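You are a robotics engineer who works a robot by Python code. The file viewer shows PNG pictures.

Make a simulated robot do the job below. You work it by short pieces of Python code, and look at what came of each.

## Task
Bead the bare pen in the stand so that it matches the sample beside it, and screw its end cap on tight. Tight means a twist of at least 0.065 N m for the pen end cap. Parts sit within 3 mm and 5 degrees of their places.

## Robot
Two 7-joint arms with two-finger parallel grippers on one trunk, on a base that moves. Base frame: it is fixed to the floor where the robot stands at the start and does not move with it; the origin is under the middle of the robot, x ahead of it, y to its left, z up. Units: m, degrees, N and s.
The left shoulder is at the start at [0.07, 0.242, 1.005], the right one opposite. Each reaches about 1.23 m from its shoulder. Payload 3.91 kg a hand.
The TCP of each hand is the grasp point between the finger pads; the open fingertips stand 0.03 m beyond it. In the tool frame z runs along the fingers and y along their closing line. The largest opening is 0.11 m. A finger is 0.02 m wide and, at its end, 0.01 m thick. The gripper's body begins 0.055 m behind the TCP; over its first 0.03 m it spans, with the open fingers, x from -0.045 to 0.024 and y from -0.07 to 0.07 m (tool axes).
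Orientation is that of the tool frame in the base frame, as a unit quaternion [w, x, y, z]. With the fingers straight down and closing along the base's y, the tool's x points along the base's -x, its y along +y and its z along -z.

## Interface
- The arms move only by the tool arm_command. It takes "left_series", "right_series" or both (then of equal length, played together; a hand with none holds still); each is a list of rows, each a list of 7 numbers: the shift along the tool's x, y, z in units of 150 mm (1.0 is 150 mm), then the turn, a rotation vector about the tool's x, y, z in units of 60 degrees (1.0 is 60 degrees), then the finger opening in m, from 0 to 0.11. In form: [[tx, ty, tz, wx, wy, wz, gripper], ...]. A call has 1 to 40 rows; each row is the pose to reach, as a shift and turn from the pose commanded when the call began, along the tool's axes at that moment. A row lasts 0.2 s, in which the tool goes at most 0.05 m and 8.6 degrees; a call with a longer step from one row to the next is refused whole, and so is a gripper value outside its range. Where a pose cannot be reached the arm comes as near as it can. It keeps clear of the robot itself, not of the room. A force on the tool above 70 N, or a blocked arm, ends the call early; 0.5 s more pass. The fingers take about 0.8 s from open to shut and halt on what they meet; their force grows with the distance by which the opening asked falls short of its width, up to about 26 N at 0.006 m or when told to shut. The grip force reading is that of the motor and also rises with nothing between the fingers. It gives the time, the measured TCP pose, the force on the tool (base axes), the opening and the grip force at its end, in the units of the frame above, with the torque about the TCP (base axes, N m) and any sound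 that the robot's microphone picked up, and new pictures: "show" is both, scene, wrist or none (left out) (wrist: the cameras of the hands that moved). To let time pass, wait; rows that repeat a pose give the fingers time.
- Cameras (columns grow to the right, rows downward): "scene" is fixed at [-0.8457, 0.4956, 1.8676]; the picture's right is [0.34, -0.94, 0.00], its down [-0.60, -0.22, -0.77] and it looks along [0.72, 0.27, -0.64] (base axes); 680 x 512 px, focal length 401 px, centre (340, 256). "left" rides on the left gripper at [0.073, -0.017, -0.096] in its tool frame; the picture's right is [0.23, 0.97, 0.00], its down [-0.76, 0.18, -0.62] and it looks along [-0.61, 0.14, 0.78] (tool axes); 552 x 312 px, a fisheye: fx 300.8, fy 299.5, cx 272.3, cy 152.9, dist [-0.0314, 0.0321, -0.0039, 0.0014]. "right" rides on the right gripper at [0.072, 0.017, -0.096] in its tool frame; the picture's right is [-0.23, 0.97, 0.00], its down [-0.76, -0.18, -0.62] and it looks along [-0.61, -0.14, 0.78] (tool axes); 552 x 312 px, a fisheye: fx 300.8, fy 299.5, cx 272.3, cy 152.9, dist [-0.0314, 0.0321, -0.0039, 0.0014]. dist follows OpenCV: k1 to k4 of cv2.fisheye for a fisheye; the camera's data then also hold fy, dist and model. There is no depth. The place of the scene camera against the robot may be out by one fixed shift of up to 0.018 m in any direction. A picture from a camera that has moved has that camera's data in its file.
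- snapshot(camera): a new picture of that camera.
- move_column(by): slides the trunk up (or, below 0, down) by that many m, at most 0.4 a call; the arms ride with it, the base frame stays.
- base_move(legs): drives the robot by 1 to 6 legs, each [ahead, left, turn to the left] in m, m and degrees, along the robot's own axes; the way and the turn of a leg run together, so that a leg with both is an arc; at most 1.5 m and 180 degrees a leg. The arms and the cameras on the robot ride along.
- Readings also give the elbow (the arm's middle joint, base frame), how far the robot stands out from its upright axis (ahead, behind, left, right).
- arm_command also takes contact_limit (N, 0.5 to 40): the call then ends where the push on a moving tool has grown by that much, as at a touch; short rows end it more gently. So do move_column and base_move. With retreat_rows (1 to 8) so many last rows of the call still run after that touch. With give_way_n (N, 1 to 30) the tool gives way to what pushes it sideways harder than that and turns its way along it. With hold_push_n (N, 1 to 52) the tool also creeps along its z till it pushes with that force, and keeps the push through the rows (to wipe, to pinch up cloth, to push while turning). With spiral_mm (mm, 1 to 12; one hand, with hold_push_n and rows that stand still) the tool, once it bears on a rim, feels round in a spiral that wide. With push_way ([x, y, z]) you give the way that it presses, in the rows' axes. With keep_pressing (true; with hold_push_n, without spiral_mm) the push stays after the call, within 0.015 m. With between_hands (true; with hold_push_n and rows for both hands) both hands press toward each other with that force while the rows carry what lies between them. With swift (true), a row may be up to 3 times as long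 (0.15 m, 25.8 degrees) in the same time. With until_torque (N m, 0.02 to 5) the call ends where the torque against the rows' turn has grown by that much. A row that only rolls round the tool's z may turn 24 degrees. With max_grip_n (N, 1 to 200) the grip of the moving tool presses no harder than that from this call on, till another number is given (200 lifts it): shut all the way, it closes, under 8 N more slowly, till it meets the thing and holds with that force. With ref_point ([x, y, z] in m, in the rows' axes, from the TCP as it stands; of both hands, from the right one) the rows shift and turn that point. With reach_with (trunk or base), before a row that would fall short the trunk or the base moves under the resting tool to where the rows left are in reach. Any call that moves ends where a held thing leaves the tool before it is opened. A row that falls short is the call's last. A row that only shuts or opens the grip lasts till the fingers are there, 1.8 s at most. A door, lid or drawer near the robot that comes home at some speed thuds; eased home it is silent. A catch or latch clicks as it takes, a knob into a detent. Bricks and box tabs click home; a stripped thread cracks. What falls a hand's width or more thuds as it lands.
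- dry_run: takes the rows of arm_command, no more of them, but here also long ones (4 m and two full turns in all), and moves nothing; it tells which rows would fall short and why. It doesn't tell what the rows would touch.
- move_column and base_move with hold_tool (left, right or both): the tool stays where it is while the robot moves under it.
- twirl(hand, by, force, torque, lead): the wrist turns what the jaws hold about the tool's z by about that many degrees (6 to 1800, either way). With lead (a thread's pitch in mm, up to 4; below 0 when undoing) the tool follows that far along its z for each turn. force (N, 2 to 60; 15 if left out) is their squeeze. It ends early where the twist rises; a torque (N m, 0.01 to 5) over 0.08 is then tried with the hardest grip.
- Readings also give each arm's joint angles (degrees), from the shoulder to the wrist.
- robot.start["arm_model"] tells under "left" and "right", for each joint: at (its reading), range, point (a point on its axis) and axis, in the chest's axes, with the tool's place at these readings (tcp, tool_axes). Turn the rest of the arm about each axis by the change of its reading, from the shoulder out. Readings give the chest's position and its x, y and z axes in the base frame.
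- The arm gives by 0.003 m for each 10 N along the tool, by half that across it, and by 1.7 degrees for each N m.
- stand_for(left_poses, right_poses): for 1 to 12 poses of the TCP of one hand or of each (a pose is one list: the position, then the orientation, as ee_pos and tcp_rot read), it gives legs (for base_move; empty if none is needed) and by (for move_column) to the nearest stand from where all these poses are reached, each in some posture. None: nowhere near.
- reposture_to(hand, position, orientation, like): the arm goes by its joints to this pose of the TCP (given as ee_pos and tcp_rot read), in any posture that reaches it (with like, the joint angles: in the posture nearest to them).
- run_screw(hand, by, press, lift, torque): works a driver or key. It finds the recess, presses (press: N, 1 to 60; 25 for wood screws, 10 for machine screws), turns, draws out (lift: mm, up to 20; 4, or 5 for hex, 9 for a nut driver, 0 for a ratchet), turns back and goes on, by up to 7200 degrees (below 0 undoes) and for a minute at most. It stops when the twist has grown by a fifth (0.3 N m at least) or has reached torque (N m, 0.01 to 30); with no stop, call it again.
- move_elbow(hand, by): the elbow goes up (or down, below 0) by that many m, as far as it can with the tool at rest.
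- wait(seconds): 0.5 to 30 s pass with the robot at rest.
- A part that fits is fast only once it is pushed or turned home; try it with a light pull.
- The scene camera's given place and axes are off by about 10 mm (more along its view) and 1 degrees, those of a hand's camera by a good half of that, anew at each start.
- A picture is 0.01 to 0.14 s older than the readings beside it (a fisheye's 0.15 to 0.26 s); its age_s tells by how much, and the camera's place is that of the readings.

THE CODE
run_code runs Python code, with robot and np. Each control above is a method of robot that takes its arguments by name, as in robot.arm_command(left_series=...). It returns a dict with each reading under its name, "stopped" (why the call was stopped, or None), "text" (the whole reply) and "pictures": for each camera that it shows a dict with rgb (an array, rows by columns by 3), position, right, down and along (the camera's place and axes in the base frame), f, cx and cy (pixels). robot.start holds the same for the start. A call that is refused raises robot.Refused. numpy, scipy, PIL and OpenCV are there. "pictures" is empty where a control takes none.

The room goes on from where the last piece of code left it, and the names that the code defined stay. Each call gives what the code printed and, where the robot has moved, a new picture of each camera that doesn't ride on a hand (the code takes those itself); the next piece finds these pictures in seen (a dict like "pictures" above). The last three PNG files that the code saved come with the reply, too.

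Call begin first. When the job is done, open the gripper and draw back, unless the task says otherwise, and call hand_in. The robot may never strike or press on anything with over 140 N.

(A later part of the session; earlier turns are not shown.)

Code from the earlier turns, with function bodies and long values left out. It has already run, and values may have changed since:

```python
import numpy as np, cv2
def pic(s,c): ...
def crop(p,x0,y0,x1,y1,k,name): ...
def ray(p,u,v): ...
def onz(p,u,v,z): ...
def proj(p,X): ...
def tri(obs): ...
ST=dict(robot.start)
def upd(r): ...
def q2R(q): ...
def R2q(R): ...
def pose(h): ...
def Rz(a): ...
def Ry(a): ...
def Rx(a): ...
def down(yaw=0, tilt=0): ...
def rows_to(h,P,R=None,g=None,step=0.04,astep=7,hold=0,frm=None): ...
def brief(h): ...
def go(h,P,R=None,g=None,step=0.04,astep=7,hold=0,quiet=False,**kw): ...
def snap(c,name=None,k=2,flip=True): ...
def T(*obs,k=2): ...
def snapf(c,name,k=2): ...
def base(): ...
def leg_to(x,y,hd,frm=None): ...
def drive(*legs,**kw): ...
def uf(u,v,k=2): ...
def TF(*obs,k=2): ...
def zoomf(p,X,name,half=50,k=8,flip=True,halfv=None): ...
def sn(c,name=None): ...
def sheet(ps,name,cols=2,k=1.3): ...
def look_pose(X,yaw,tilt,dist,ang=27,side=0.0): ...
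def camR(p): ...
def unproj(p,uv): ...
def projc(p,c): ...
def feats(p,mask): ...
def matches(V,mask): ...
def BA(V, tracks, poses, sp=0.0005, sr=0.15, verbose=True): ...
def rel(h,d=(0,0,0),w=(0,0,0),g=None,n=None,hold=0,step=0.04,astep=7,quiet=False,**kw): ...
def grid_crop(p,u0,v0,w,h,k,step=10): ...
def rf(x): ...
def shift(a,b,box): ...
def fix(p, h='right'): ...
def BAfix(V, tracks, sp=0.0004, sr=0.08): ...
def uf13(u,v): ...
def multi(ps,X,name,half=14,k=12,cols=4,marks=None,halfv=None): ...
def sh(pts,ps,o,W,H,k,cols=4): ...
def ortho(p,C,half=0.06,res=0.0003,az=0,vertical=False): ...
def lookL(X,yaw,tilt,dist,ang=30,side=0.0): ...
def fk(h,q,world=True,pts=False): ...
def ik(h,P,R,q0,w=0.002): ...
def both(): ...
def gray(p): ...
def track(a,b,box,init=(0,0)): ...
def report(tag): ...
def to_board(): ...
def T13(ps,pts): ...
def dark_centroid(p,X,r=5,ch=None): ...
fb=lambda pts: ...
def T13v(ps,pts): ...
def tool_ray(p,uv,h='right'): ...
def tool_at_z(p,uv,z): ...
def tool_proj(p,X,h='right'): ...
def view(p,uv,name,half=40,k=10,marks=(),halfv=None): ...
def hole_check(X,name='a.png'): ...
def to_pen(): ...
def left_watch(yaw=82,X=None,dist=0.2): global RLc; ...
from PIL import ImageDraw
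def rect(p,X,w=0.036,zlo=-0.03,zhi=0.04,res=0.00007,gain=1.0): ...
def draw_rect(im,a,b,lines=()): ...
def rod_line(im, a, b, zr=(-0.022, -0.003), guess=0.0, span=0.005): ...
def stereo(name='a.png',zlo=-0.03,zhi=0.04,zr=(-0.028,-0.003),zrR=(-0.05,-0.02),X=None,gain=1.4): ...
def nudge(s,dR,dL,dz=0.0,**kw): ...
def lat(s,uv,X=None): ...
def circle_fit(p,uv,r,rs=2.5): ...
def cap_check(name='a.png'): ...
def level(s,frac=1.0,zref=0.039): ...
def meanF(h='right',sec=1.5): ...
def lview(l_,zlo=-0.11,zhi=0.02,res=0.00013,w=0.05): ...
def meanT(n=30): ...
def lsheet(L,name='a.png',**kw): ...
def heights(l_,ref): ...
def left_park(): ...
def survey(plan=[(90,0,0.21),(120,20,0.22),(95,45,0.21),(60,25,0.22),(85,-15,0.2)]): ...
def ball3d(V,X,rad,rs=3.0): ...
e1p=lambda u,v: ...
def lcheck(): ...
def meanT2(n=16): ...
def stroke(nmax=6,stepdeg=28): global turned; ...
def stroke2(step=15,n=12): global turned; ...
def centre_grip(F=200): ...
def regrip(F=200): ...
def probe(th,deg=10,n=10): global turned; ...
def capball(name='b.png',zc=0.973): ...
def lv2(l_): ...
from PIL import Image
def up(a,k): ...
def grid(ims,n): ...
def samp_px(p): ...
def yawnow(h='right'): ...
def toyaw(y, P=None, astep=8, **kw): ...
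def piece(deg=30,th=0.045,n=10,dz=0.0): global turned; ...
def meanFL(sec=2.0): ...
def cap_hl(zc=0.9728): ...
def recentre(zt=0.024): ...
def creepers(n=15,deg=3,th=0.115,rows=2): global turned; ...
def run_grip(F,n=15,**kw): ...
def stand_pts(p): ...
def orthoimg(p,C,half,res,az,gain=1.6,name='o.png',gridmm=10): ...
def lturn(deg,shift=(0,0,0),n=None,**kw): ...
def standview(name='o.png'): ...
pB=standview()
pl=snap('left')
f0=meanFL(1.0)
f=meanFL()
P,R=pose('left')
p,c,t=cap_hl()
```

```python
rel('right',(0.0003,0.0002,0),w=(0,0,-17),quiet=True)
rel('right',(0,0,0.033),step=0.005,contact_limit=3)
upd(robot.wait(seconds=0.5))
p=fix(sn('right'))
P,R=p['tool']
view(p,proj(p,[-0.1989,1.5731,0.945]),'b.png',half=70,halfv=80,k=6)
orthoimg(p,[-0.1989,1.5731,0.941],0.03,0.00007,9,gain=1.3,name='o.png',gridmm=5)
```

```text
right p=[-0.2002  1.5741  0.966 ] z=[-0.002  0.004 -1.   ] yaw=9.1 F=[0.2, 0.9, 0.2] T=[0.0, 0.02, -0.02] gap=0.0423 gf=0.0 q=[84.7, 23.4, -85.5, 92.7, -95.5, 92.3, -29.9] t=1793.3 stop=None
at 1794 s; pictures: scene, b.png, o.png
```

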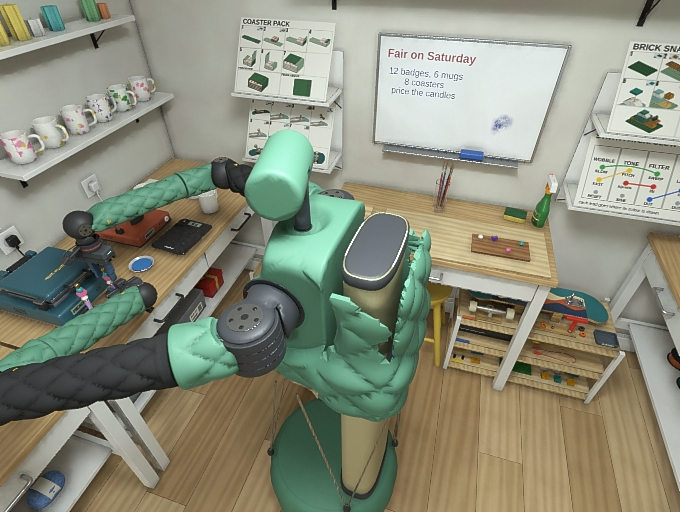

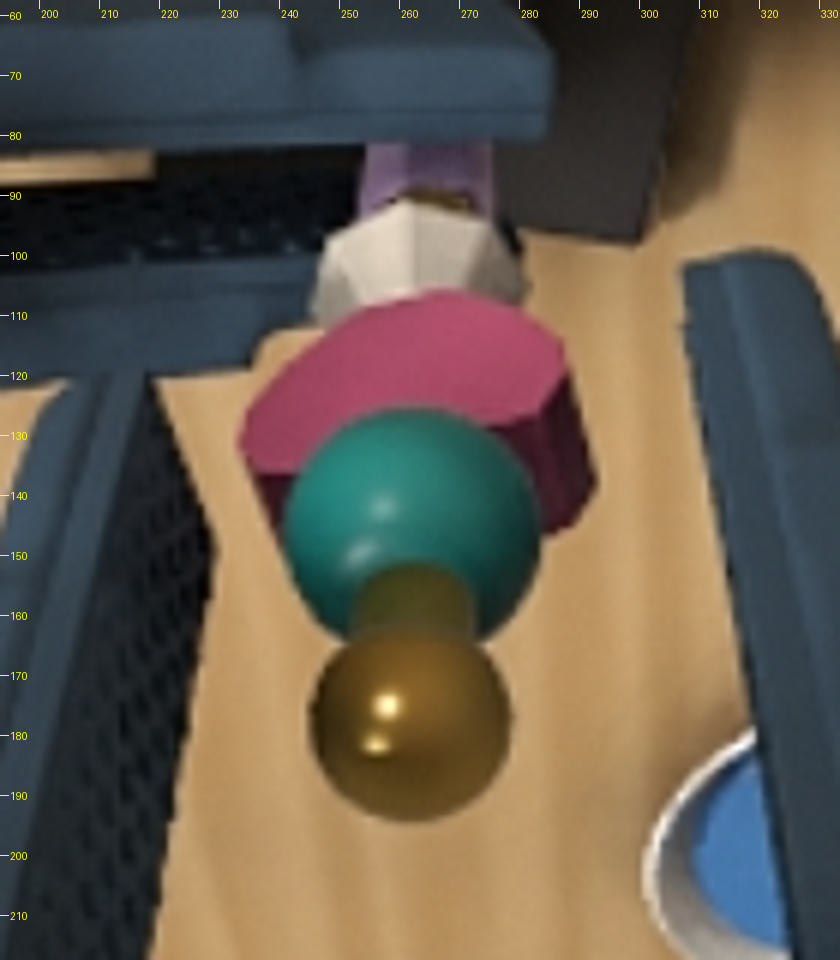

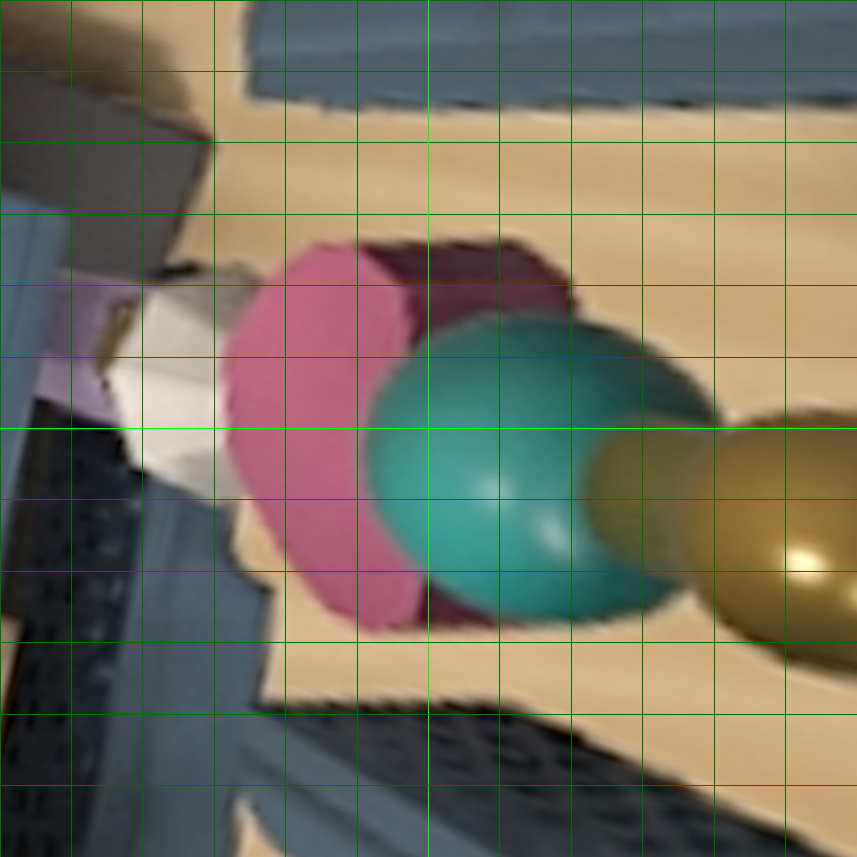

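```python
rel('right',(0,-0.0017,0.002),n=2)
rel('right',g=0.0,hold=7,max_grip_n=6)
print(meanT2(6))
r=rel('right',(0,0,0),w=(0,0,10),n=6,until_torque=0.05)
print(meanT2(6))
p=fix(sn('right'))
view(p,proj(p,[-0.1989,1.5731,0.945]),'b.png',half=70,halfv=80,k=6)
```

```text
right p=[-0.1999  1.5709  0.9627] z=[-0.002  0.004 -1.   ] yaw=9.1 F=[-0.8, 0.0, 0.6] T=[-0.01, -0.04, -0.01] gap=0.0423 gf=0.1 q=[84.5, 23.5, -85.6, 93.2, -95.6, 92.1, -29.7] t=1795.0 stop=None
right p=[-0.2     1.5714  0.9631] z=[ 0.  0. -1.] yaw=8.9 F=[-2.1, 1.3, 0.5] T=[0.05, 0.04, 0.03] gap=0.0272 gf=5.3 q=[84.6, 23.4, -85.6, 93.0, -95.5, 92.3, -29.8] t=1798.0 stop=None
(array([0.043, 0.033, 0.012]), array([-1.72,  1.93,  1.18]), array([ 0.095,  0.093, -0.005]), array([ 1.76, -1.5 , -0.04]))
right p=[-0.2009  1.5702  0.9615] z=[-0.     0.002 -1.   ] yaw=8.5 F=[-1.3, 1.5, 0.3] T=[0.0, -0.04, 0.03] gap=0.0272 gf=5.0 q=[84.6, 23.4, -85.6, 93.0, -95.5, 92.3, -29.3] t=1801.8 stop=stopped in row 2 (right hand): the torque grew by the amount asked; the commanded pose is now the measured one
(array([0.052, 0.02 , 0.008]), array([-0.84,  1.08,  1.21]), array([ 0.013,  0.075, -0.022]), array([ 0.77, -1.08, -0.14]))
at 1805 s; pictures: scene, b.png
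```

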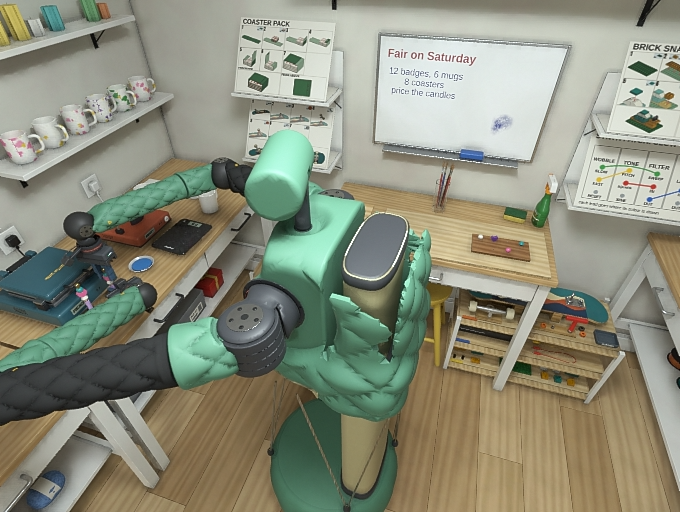

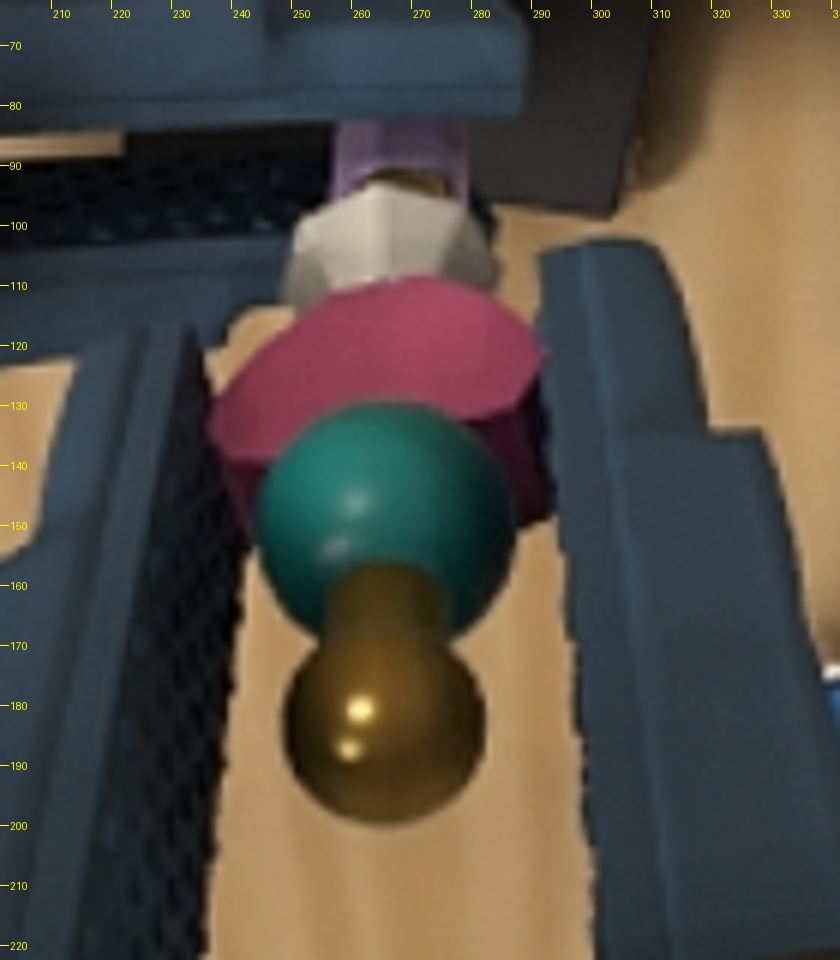

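```python
HV=[p]
r=rel('right',(0,0,-0.0003),w=(0,0,8),n=10,until_torque=0.09)
print(meanT2(6))
p=fix(sn('right')); HV.append(p)
Image.fromarray(grid([up(q['rgb'][60:210,205:335],4) for q in HV],2)).save('a.png')
```

```text
right p=[-0.2012  1.5702  0.962 ] z=[ 0.004  0.002 -1.   ] yaw=7.9 F=[-0.6, 1.1, 1.3] T=[0.0, 0.0, 0.02] gap=0.0272 gf=4.6 q=[84.6, 23.4, -85.5, 93.0, -95.5, 92.4, -28.6] t=1806.3 stop=stopped in row 3 (right hand): the torque grew by the amount asked; the commanded pose is now the measured one
(array([0.013, 0.008, 0.013]), array([-0.54,  0.87,  1.53]), array([0.025, 0.031, 0.002]), array([ 0.79, -0.92,  0.  ]))
at 1810 s; pictures: scene, a.png
```

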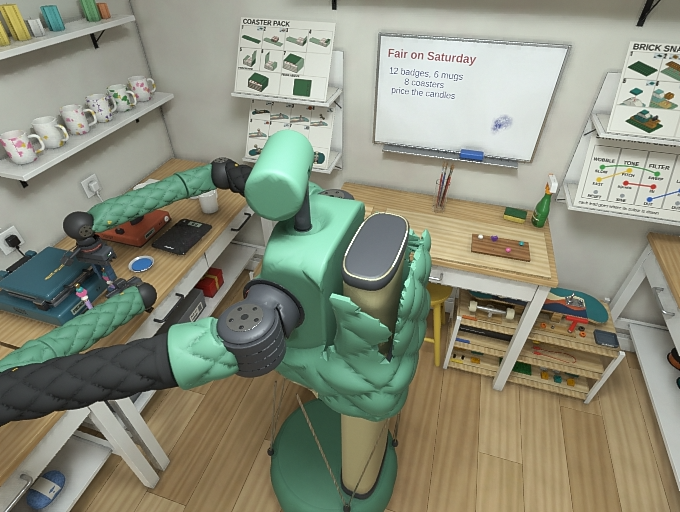

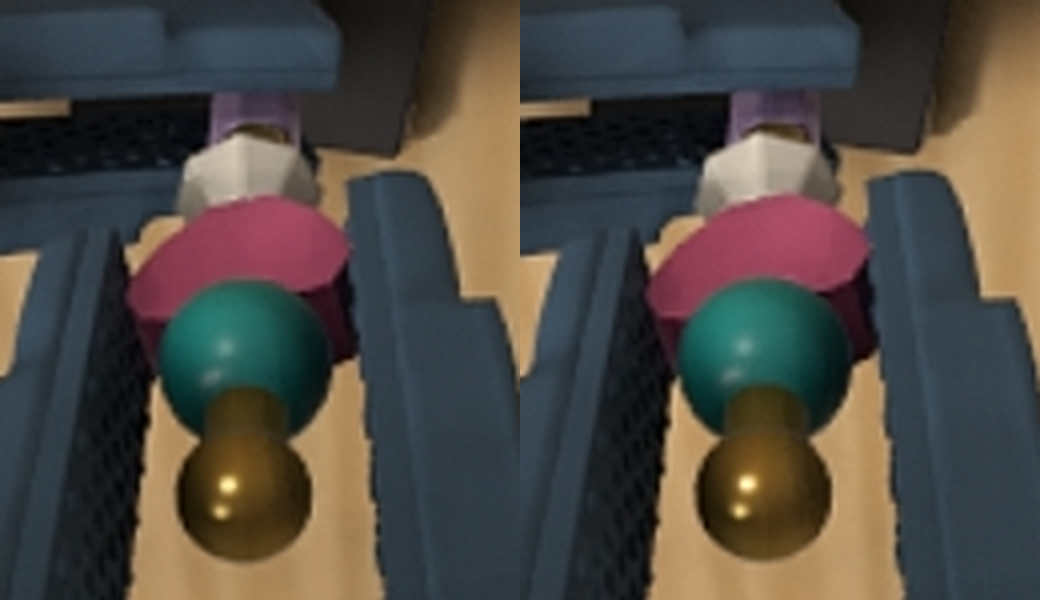

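```python
rel('right',g=0.042,hold=3,quiet=True)
rel('right',(0,0,-0.075),step=0.015)
rel('left',g=0.04,hold=3,quiet=True)
rel('left',(0,0,-0.06),step=0.015)
XP=np.array([-0.1989,1.5731,0.0]); HD=-12.8
XS=XP+Rz(HD)@np.array([-0.0894,0,0]); print(XS)
def side_pair(yaw=77.2,dist=0.165,zc=0.941,tilt=68,ang=None,n=3):
    out=[]
    for X in [XP,XS]:
        P,R=lookL(X+[0,0,zc],yaw,tilt,dist,ang=ang or 26)
        go('left',P,R,g=0.11,step=0.02,quiet=True); go('left',P,R,quiet=True); upd(robot.wait(seconds=0.5))
        ps=[snap('left') for i in range(n)]
        q=dict(ps[0]); q['rgb']=np.mean([p['rgb'] for p in ps],0).astype(np.uint8); out.append(q)
        print(brief('left'))
    return out
P,R=lookL(XP+[0,0,0.941],77.2,68,0.165,ang=26); print(P, P+0.03*R[:,2])
```

```text
right p=[-0.2011  1.5709  1.0387] z=[ 0.002 -0.002 -1.   ] yaw=7.8 F=[-1.0, 0.3, -0.2] T=[0.02, 0.0, -0.04] gap=0.0423 gf=0.2 q=[88.5, 23.0, -82.9, 92.8, -91.7, 96.6, -28.3] t=1813.1 stop=None
left p=[-0.2176  1.4969  0.9118] z=[ 0.209  0.911 -0.355] yaw=77.1 F=[-0.6, 0.6, -0.1] T=[0.03, -0.03, 0.01] gap=0.04 gf=0.0 q=[85.8, 39.3, -111.7, 125.7, -1.2, -72.0, 102.4] t=1815.7 stop=None
[-0.28607835  1.59290644  0.        ]
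[-0.20673533  1.52661094  0.96129436] [-0.20057285  1.55373523  0.95005616]
at 1816 s; pictures: scene
```

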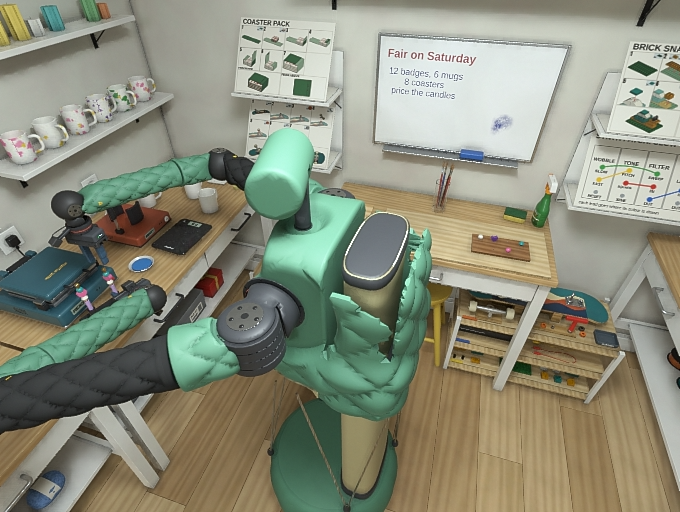

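```python
P,R=pose('right'); go('right',[-0.17,1.575,1.12],R,g=0.11,quiet=True)
rel('left',(0,0,-0.02),g=0.11,hold=3,quiet=True)
SP=side_pair(dist=0.185,tilt=65)
ims=[]
for q,X in zip(SP,[XP,XS]):
    im,a,b,ex=rect(q,X+[0,0,0.941],w=0.044,zlo=-0.05,zhi=0.05,res=0.0001,gain=1.2); ims.append(im)
I=Image.fromarray(np.hstack(ims)); d=ImageDraw.Draw(I)
for k in range(0,1000,50):
    d.line([(0,k),(15,k)],fill=(0,255,0)); d.line([(430,k),(450,k)],fill=(0,255,0))
I.save('a.png')
```

```text
left p=[-0.2098  1.5092  0.9629] z=[ 0.2    0.881 -0.429] yaw=77.3 F=[-0.4, 0.3, 0.3] T=[0.02, -0.02, -0.02] gap=0.1103 gf=0.1 q=[91.9, 38.9, -109.3, 126.3, 11.6, -70.9, 98.6] t=1820.0 stop=None
left p=[-0.2957  1.5294  0.9632] z=[ 0.2    0.884 -0.422] yaw=77.2 F=[0.2, -1.1, -0.3] T=[0.04, -0.03, 0.03] gap=0.1103 gf=0.1 q=[91.4, 48.7, -109.4, 126.4, 9.5, -62.5, 94.9] t=1822.5 stop=None
at 1823 s; pictures: scene, a.png
```

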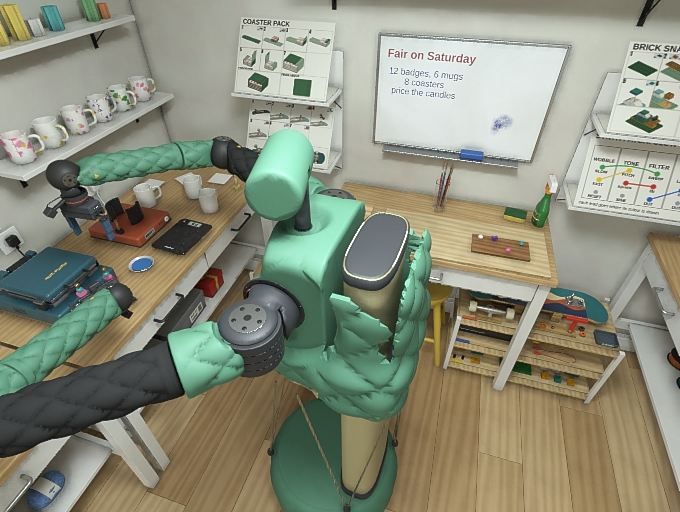

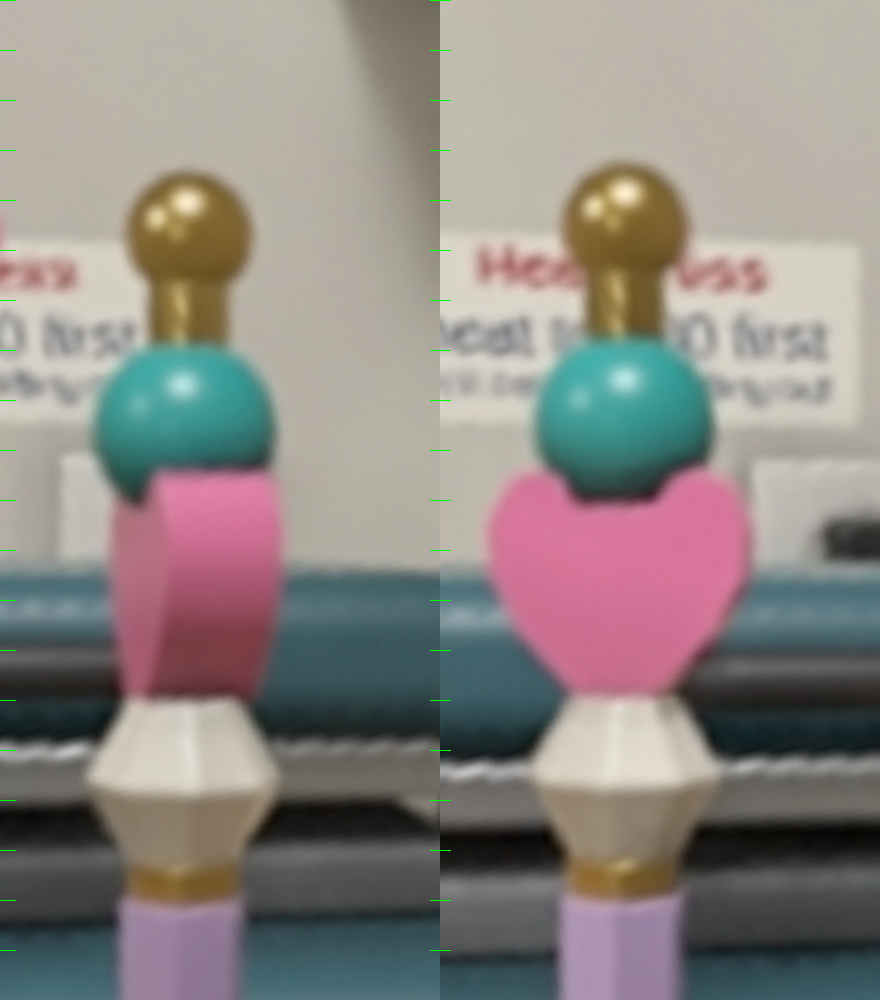

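```python
PB=np.array([-0.2004,1.5722,0.8835])
RLg=down(77.2,69.3); zg=RLg[:,2]; Pg=PB-0.02*zg
def left_take(F=18):
    P0,R0=pose('left')
    go('left',P0-0.02*R0[:,2],R0,quiet=True)
    go('left',Pg-0.07*zg,RLg,g=0.04,step=0.02,astep=4,quiet=True)
    go('left',Pg-0.035*zg,RLg,g=0.04,step=0.01,quiet=True)
    go('left',Pg,RLg,g=0.03,step=0.01,contact_limit=4)
    upd(robot.wait(seconds=0.5)); pl=snap('left')
    P,R=pose('left'); c=P+0.02*R[:,2]
    pts=[proj(pl,c+np.array([0,0,dz])+y*R[:,1])+[6.5,0] for dz in [-0.02,-0.01,0,0.01,0.018] for y in [-0.0058,0,0.0058]]
    view(pl,np.array([285,110]),'l.png',half=60,halfv=70,k=6,marks=pts)
left_take()
print(pose('left')[0]+0.02*pose('left')[1][:,2])
```

```text
left p=[-0.2038  1.5535  0.8894] z=[ 0.21   0.909 -0.36 ] yaw=77.1 F=[0.0, -0.6, 1.1] T=[-0.01, -0.02, -0.01] gap=0.0305 gf=0.1 q=[85.0, 36.6, -111.0, 118.0, -0.6, -67.2, 102.6] t=1828.2 stop=None
[-0.19930929  1.57248288  0.88310133]
at 1829 s; pictures: scene, l.png
```

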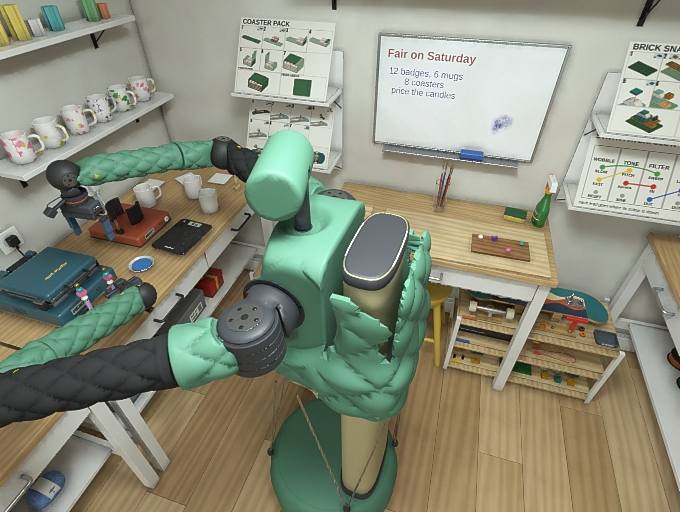

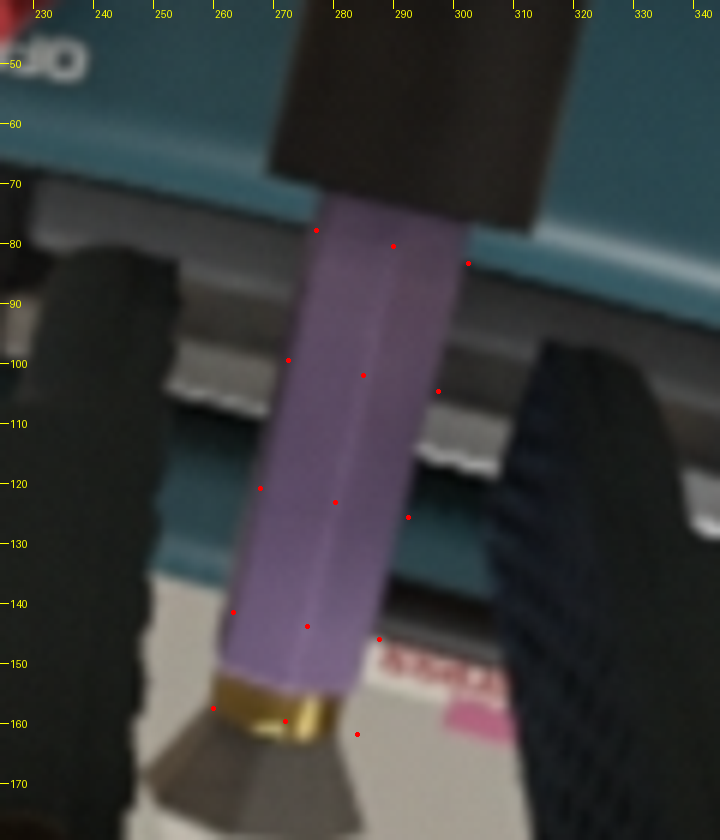

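```python
rel('left',g=0.0,hold=6,max_grip_n=6,quiet=True)
rel('left',g=0.0,hold=3,max_grip_n=200)
print(meanFL(1.0))
go('right',[-0.1995,1.5722,1.03],down(9),g=0.042,quiet=True)
go('right',[-0.1995,1.5722,0.998],down(9),g=0.042,step=0.01)
go('right',[-0.2000,1.5722,0.9635],down(9),g=0.042,step=0.005,contact_limit=3)
upd(robot.wait(seconds=0.5))
p=fix(sn('right'))
orthoimg(p,[-0.1989,1.5731,0.941],0.03,0.00007,9,gain=1.3,name='o.png',gridmm=5);
```

```text
left p=[-0.2037  1.5525  0.8898] z=[ 0.199  0.912 -0.359] yaw=77.7 F=[0.3, -0.2, 2.4] T=[0.05, -0.02, 0.01] gap=0.0111 gf=25.5 q=[84.8, 36.4, -110.7, 117.9, -0.4, -67.9, 102.4] t=1832.6 stop=None
[ 0.25 -0.23  2.71]
right p=[-0.1978  1.5722  0.9977] z=[ 0.    -0.002 -1.   ] yaw=8.9 F=[0.3, -0.3, 0.2] T=[-0.02, 0.0, -0.03] gap=0.0653 gf=0.0 q=[86.0, 23.5, -83.9, 93.0, -93.9, 94.5, -29.8] t=1836.8 stop=None
right p=[-0.202   1.5711  0.9629] z=[-0.002 -0.    -1.   ] yaw=9.3 F=[0.6, 0.1, -1.0] T=[0.01, 0.01, 0.02] gap=0.0441 gf=0.0 q=[84.1, 23.3, -85.0, 92.9, -95.7, 92.6, -30.0] t=1840.2 stop=None
at 1841 s; pictures: scene, o.png
```

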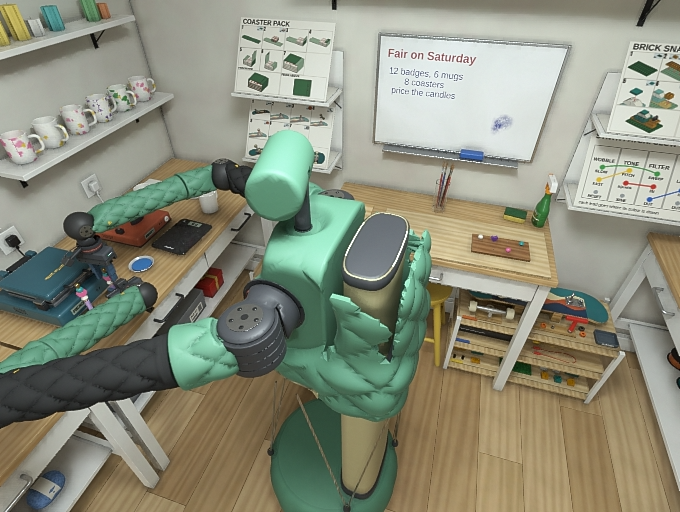

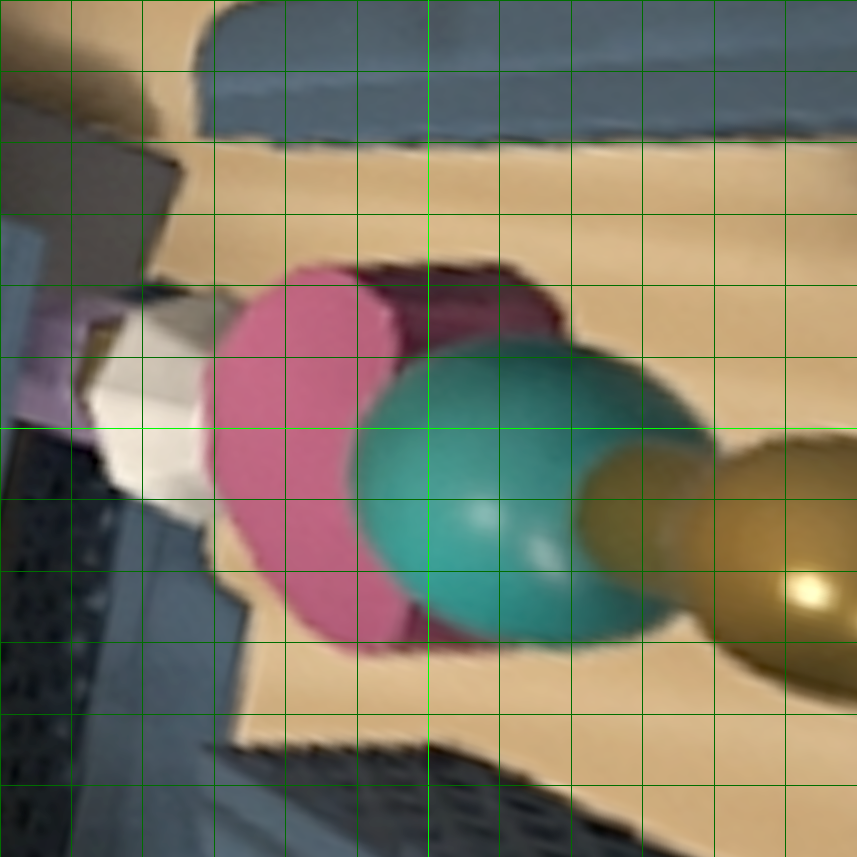

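```python
rel('right',(-0.0019,-0.0006,0),g=0.034,n=2,hold=1)
rel('right',g=0.0,hold=7,max_grip_n=8)
print(meanT2(6))
HV=[fix(sn('right'))]
for i in range(5):
    r=rel('right',(0,0,0),w=(0,0,-1),n=4,quiet=True)
    m=meanT2(6); print(round(yawnow(),1),'end',r['right_ft_torque'][2],'rest',m[0][2],m[2][2],'F',m[1],'gap',ST['right_finger_gap'],ST['right_finger_force'])
    if abs(m[0][2])>0.07: break
HV.append(fix(sn('right')))
Image.fromarray(grid([up(q['rgb'][60:210,205:335],4) for q in HV],2)).save('a.png')
```

```text
right p=[-0.1988  1.5699  0.9617] z=[-0.004 -0.004 -1.   ] yaw=9.2 F=[0.0, 0.1, -0.1] T=[-0.01, 0.0, 0.03] gap=0.0349 gf=0.0 q=[84.0, 23.6, -84.9, 93.2, -95.6, 92.5, -30.0] t=1842.9 stop=None
right p=[-0.1987  1.5711  0.9632] z=[-0.002  0.002 -1.   ] yaw=9.2 F=[1.2, 2.6, 0.6] T=[0.05, 0.0, 0.0] gap=0.0269 gf=6.7 q=[84.0, 23.6, -85.0, 93.2, -95.8, 92.4, -30.0] t=1845.3 stop=None
(array([ 0.062, -0.023,  0.003]), array([0.94, 2.34, 1.41]), array([ 0.119, -0.022, -0.009]), array([-1.49, -2.1 ,  1.45]))
10.0 end -0.07 rest -0.018 0.035 F [1.32 2.1  0.01] gap 0.0269 6.1
11.0 end -0.04 rest -0.007 0.007 F [0.85 2.47 1.06] gap 0.0269 6.2
12.2 end -0.04 rest -0.008 0.004 F [1.05 2.6  1.35] gap 0.0269 6.6
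13.2 end -0.1 rest -0.032 0.008 F [ 1.34  1.51 -0.12] gap 0.0267 6.0
13.9 end -0.09 rest -0.027 0.018 F [1.34 1.79 0.06] gap 0.0268 6.4
at 1869 s; pictures: scene, a.png
```

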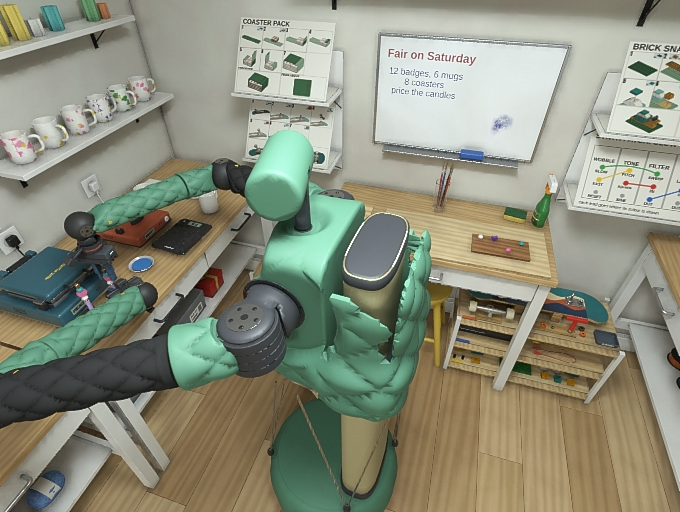

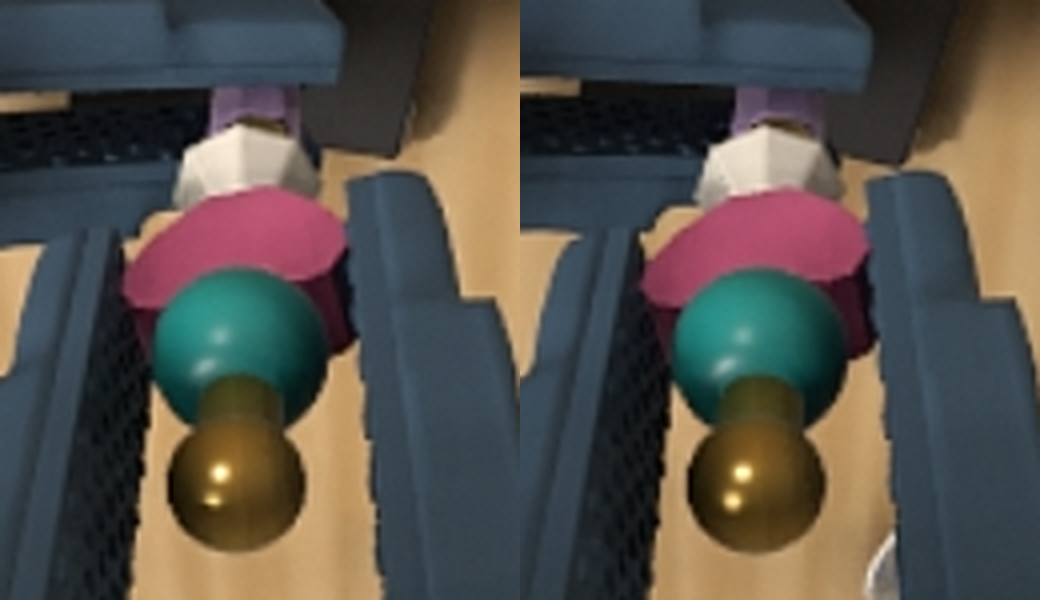

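```python
def heart_turn(deg,n=40,th=0.12):
    r0=upd(robot.wait(seconds=1.0)); F=np.array(r0['right_mean force']); P,R=pose('right')
    d=np.clip(R.T@F*0.00015,-0.0005,0.0005)
    r=rel('right',d,w=(0,0,-deg),n=n,until_torque=th,quiet=True)
    P,R=pose('left'); TL=np.array(r['left_ft_torque'])-np.cross(PB-P,np.array(r['left_ft_force']))
    print('yaw',round(yawnow(),1),'end',r['right_ft_torque'][2],round(TL[2],3),'F0',F,'gaps',ST['right_finger_gap'],ST['left_finger_gap'],np.round(pose('right')[0],4),r['stopped'])
    upd(robot.wait(seconds=0.5)); HV.append(fix(sn('right')))
    return r
HL=[snap('left')]
heart_turn(10); HL.append(snap('left'))
Image.fromarray(grid([up(q['rgb'][60:210,205:335],4) for q in HV],3)).save('a.png')
Image.fromarray(grid([up(np.ascontiguousarray(q['rgb'][50:180,240:320][::-1,::-1]),6) for q in HL],2)).save('b.png')
```

```text
yaw 15.5 end -0.02 0.045 F0 [ 1.52  1.52 -0.06] gaps 0.0272 0.0111 [-0.2003  1.5695  0.9622] stopped in row 7 (right hand): the torque grew by the amount asked; the commanded pose is now the measured one
at 1874 s; pictures: scene, a.png, b.png
```

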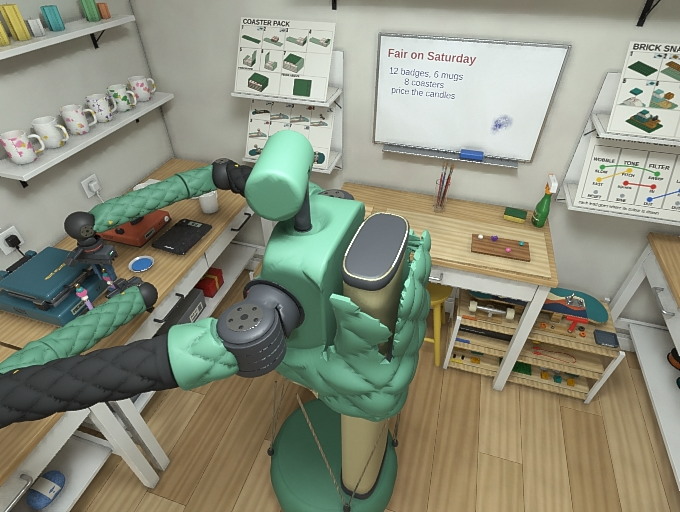

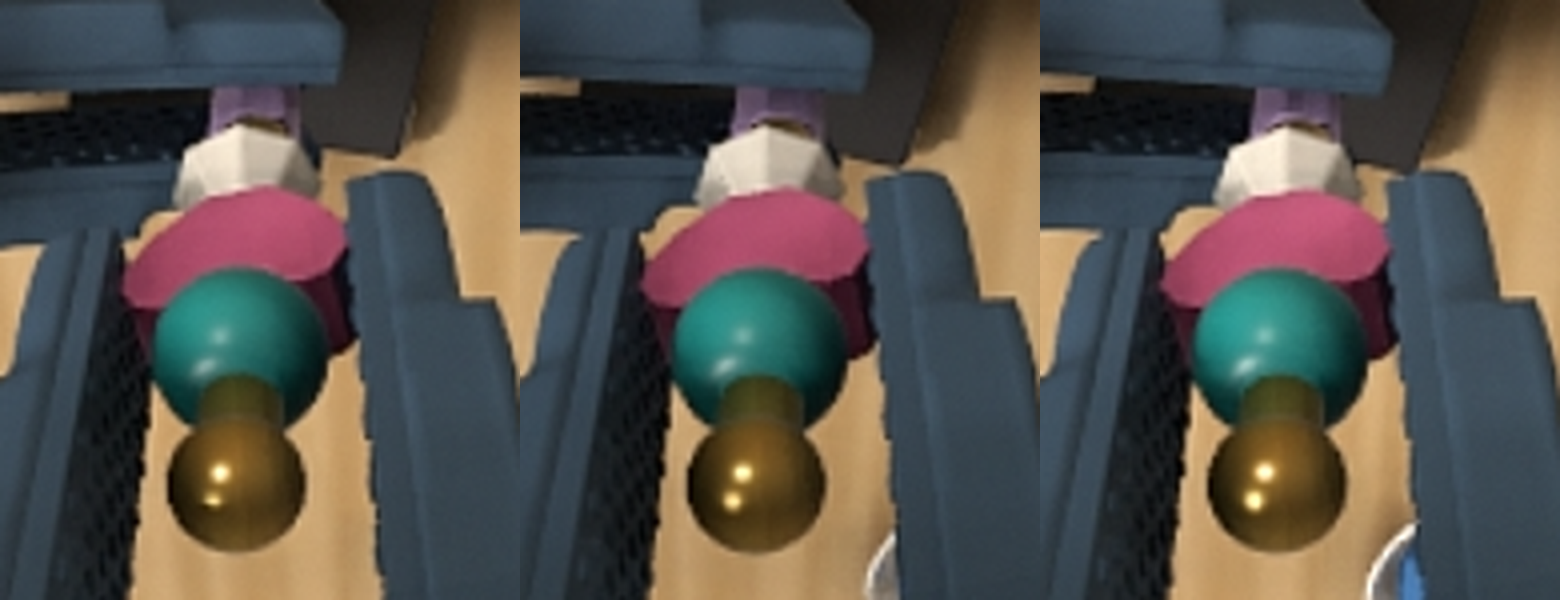

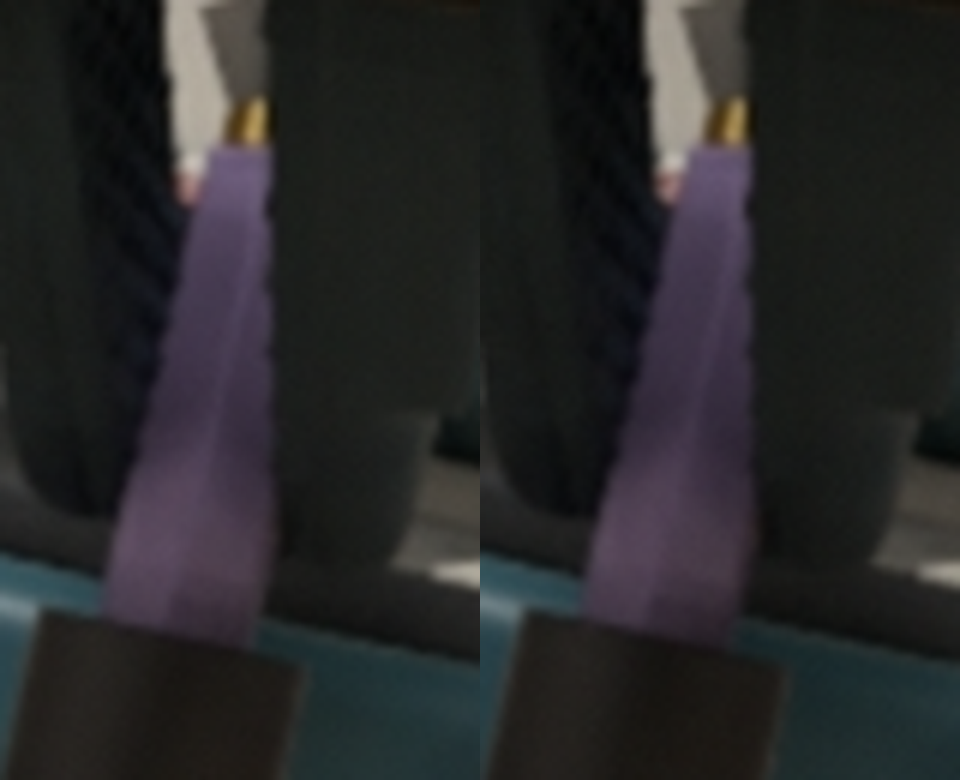

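```python
rel('right',g=0.042,hold=3,quiet=True)
rel('right',(0,0,-0.034),step=0.01,quiet=True)
go('right',[-0.1996,1.5715,0.997],down(-8),g=0.03,hold=2)
p,c,t=cap_hl()
view(p,c-[0,20],'b.png',half=55,halfv=55,k=7,marks=[c])
print(meanFL(1.0))
```

```text
right p=[-0.1988  1.5717  0.9987] z=[-0.004  0.    -1.   ] yaw=-8.0 F=[0.1, -0.3, 0.7] T=[-0.03, -0.04, 0.01] gap=0.0306 gf=0.1 q=[85.6, 23.5, -83.3, 93.2, -94.2, 94.7, -12.7] t=1878.1 stop=None
hl [256.65 129.57] tool [ 1.51 -1.94 25.46]
[ 0.08 -0.29  0.2 ]
at 1880 s; pictures: scene, b.png
```

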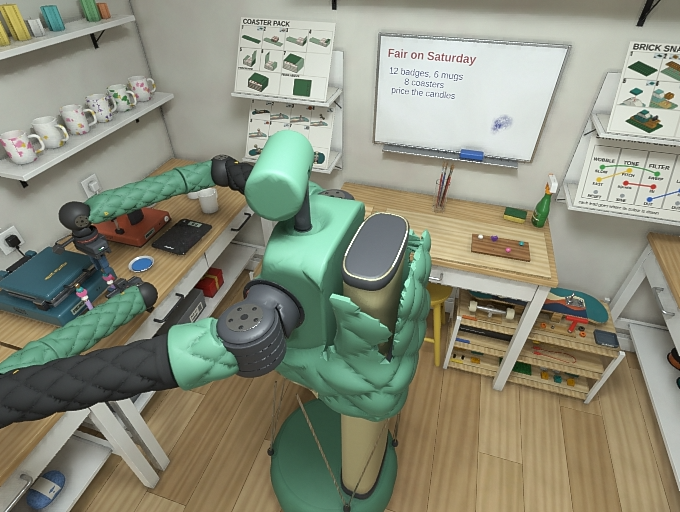

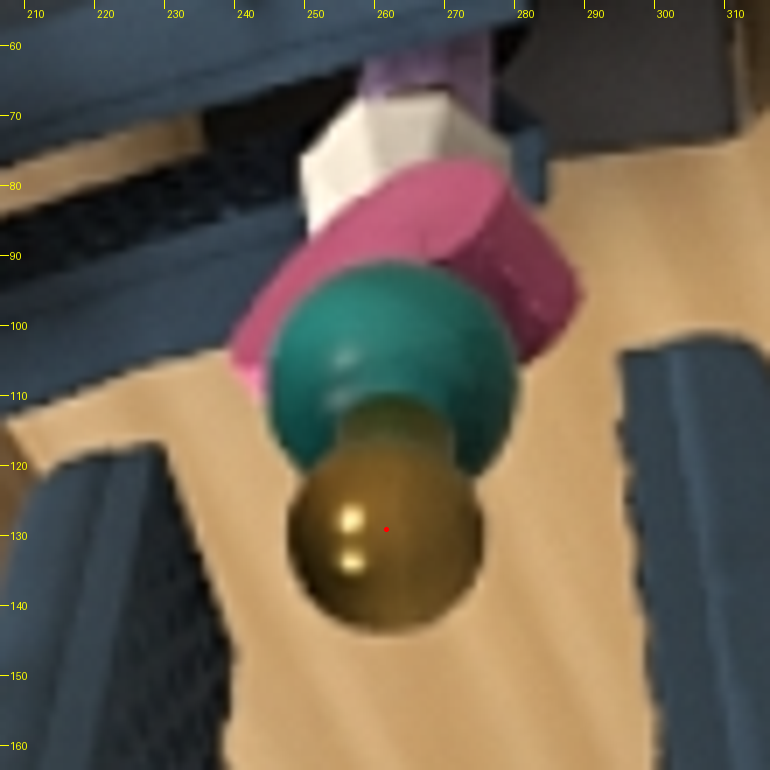

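```python
from scipy.optimize import minimize
HO=np.array([(5.3,0),(9.5,5.3),(12.3,10),(13.5,15.8),(12.6,19.6),(10.3,22.4),(7.5,22.9),(5.2,19.8)])*1e-3
HO=np.vstack([HO,HO[::-1]*[-1,1]])
def heart_polys(x,y,z,hd,th=0.012):
    e=np.array([np.cos(np.radians(hd)),np.sin(np.radians(hd)),0]); nrm=np.array([-e[1],e[0],0])
    F=[np.array([x,y,z])+HO[:,:1]*e+HO[:,1:]*np.array([0,0,1.])+s*th/2*nrm for s in (-1,1)]
    return F
def heart_fit(p,X,hd0,name=None,k=6):
    uv0=proj(p,[X[0],X[1],0.938]); u0,v0=int(uv0[0])-45,max(0,int(uv0[1])-45)
    im=cv2.resize(p['rgb'][v0:v0+90,u0:u0+90],None,fx=k,fy=k,interpolation=cv2.INTER_CUBIC)
    g=im.astype(float); r_,g_,b_=g[...,0],g[...,1],g[...,2]
    pink=((r_-g_)/(r_+20)>0.30)&((b_-g_)/(r_+20)>0.03)
    occ=((g_>r_+8)|((r_>b_*1.5)&(g_>b_*1.25)&(r_<150)))&~pink
    occ=cv2.dilate(occ.astype(np.uint8),np.ones((k*2+1,k*2+1)))>0
    def mask(v):
        F=heart_polys(X[0]+v[0]*1e-3,X[1]+v[1]*1e-3,0.924+v[2]*1e-3,v[3])
        U=[(projc(p,(f-p['position'])@camR(p))-[u0,v0]+0.5)*k-0.5 for f in F]
        m=np.zeros(pink.shape,np.uint8)
        for u in U: cv2.fillPoly(m,[np.round(u*16).astype(np.int32)],255,shift=4)
        for i in range(len(HO)):
            j=(i+1)%len(HO); cv2.fillConvexPoly(m,np.round(np.array([U[0][i],U[0][j],U[1][j],U[1][i]])*16).astype(np.int32),255,shift=4)
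        return m>0
    def cost(v): return ((mask(v)^pink)&~occ).sum()/k/k+0.5*v[2]**2
    best=None
    for dh in (-20,0,20):
        v=np.array([0,0,0,hd0+dh],float)
        for rep in range(2):
            r=minimize(cost,v,method='Nelder-Mead',options=dict(initial_simplex=v+np.vstack([np.zeros(4),np.diag([1.,1.,1.,6.])]),xatol=0.03,fatol=0.1)); v=r.x
        if best is None or r.fun<best.fun: best=r
    if name:
        m=mask(best.x).astype(np.uint8); e=(cv2.dilate(m,np.ones((2,2)))-m)>0; o=im.copy(); o[e]=(0,255,0); Image.fromarray(o).save(name)
    return np.round(best.x,1),round(best.fun,1)
print(heart_fit(p,XP,105,'h.png'))
for q in HV: print(heart_fit(q,XP,100))
print('sample',heart_fit(pB,XS,-12,'h2.png'), 'mine',heart_fit(pB,XP,98))
```

```text
(array([  0.3,  -2.7,  -0.3, 102. ]), np.float64(31.9))
(array([  0.8,  -2.3,   0.2, 102.6]), np.float64(76.4))
(array([  0.7,  -3.1,  -1. , 105.3]), np.float64(67.9))
(array([  0.8,  -1.8,  -0.2, 106.6]), np.float64(64.0))
sample (array([-1.3, -1.5, -1. , -7.1]), np.float64(54.8)) mine (array([-1.9, -1.3,  0.9, 95.5]), np.float64(19.9))
at 1880 s; pictures: h.png, h2.png
```

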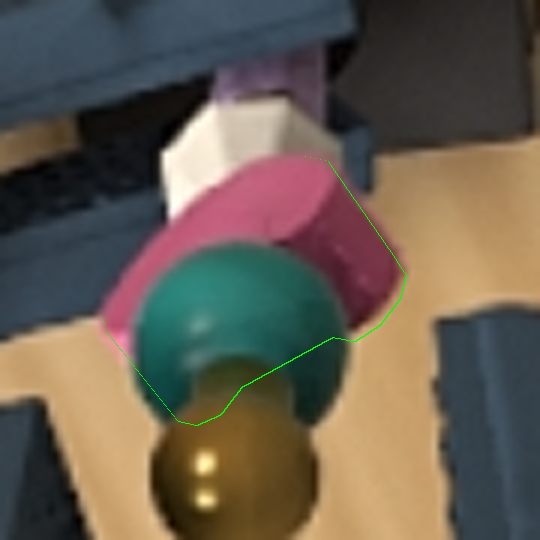

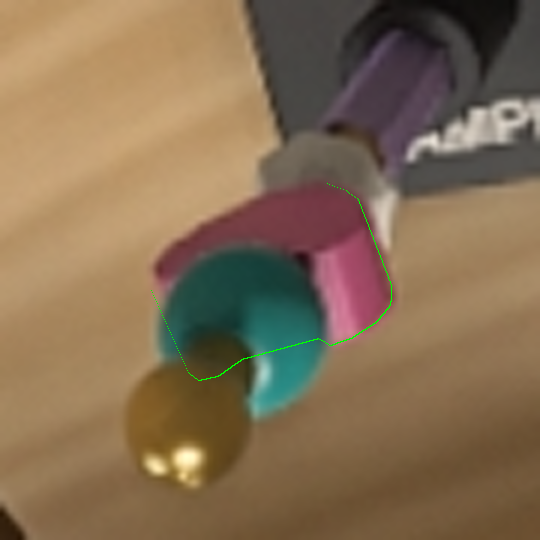

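```python
p,c,t=recentre()
rel('right',g=0.0,hold=6,max_grip_n=200,quiet=True)
print(meanT2(6))
o=creepers(n=14,deg=-5,rows=1,th=0.14)
p=fix(sn('right')); print(heart_fit(p,XP,105,'h.png'))
```

```text
hl [256.62 130.02] tool [ 1.72 -1.88 24.76]
hl [259.56 132.72] tool [ 0.14 -0.8  24.35]
hl [260.9 132.2] tool [ 0.54 -0.04 24.  ]
hl [260.92 132.37] tool [ 0.43 -0.06 24.  ]
(array([-0.002,  0.013, -0.003]), array([-0.01,  0.08,  0.16]), array([ 0.002, -0.004,  0.004]), array([ 0.23,  0.03, -0.11]))
[[-4.6   0.5  -0.04  0.03  0.4   2.3   1.3   0.  ]
 [-5.    0.5  -0.07  0.03  0.6   0.9   3.1   0.  ]
 [-5.1   0.7  -0.08  0.03 -0.8   1.5   1.1   0.  ]
 [-5.    0.7  -0.06  0.07  0.6   2.    0.2   0.  ]
 [-5.2   0.7  -0.04  0.05 -0.3   1.6   0.    0.  ]
 [-4.9   0.5  -0.07  0.07 -0.1   0.2  -0.4   0.  ]
 [-4.8   0.6  -0.05  0.   -0.5   1.3   0.1   0.  ]
 [-4.9   0.7  -0.08  0.07  0.2   1.7  -0.1   0.  ]
 [-5.2   0.7  -0.01  0.07 -1.1   2.    1.2   0.  ]
 [-5.2   0.6  -0.07  0.02  0.2  -1.6  -0.2   0.  ]
 [-4.9   0.7  -0.04  0.01  0.4   0.    1.7   0.  ]
 [-5.    0.5  -0.07  0.05  0.6  -1.1   2.5   0.  ]
 [-4.9   0.8  -0.06  0.04  0.5  -2.4   1.5   0.  ]
 [-5.    0.6  -0.04  0.06  0.5  -0.4  -0.3   0.  ]]
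mean [-4.979  0.629 -0.056  0.044  0.086  0.571  0.836  0.   ]
(array([  0.7,  -1.2,  -1.8, 109.7]), np.float64(40.7))
at 1899 s; pictures: scene, h.png
```

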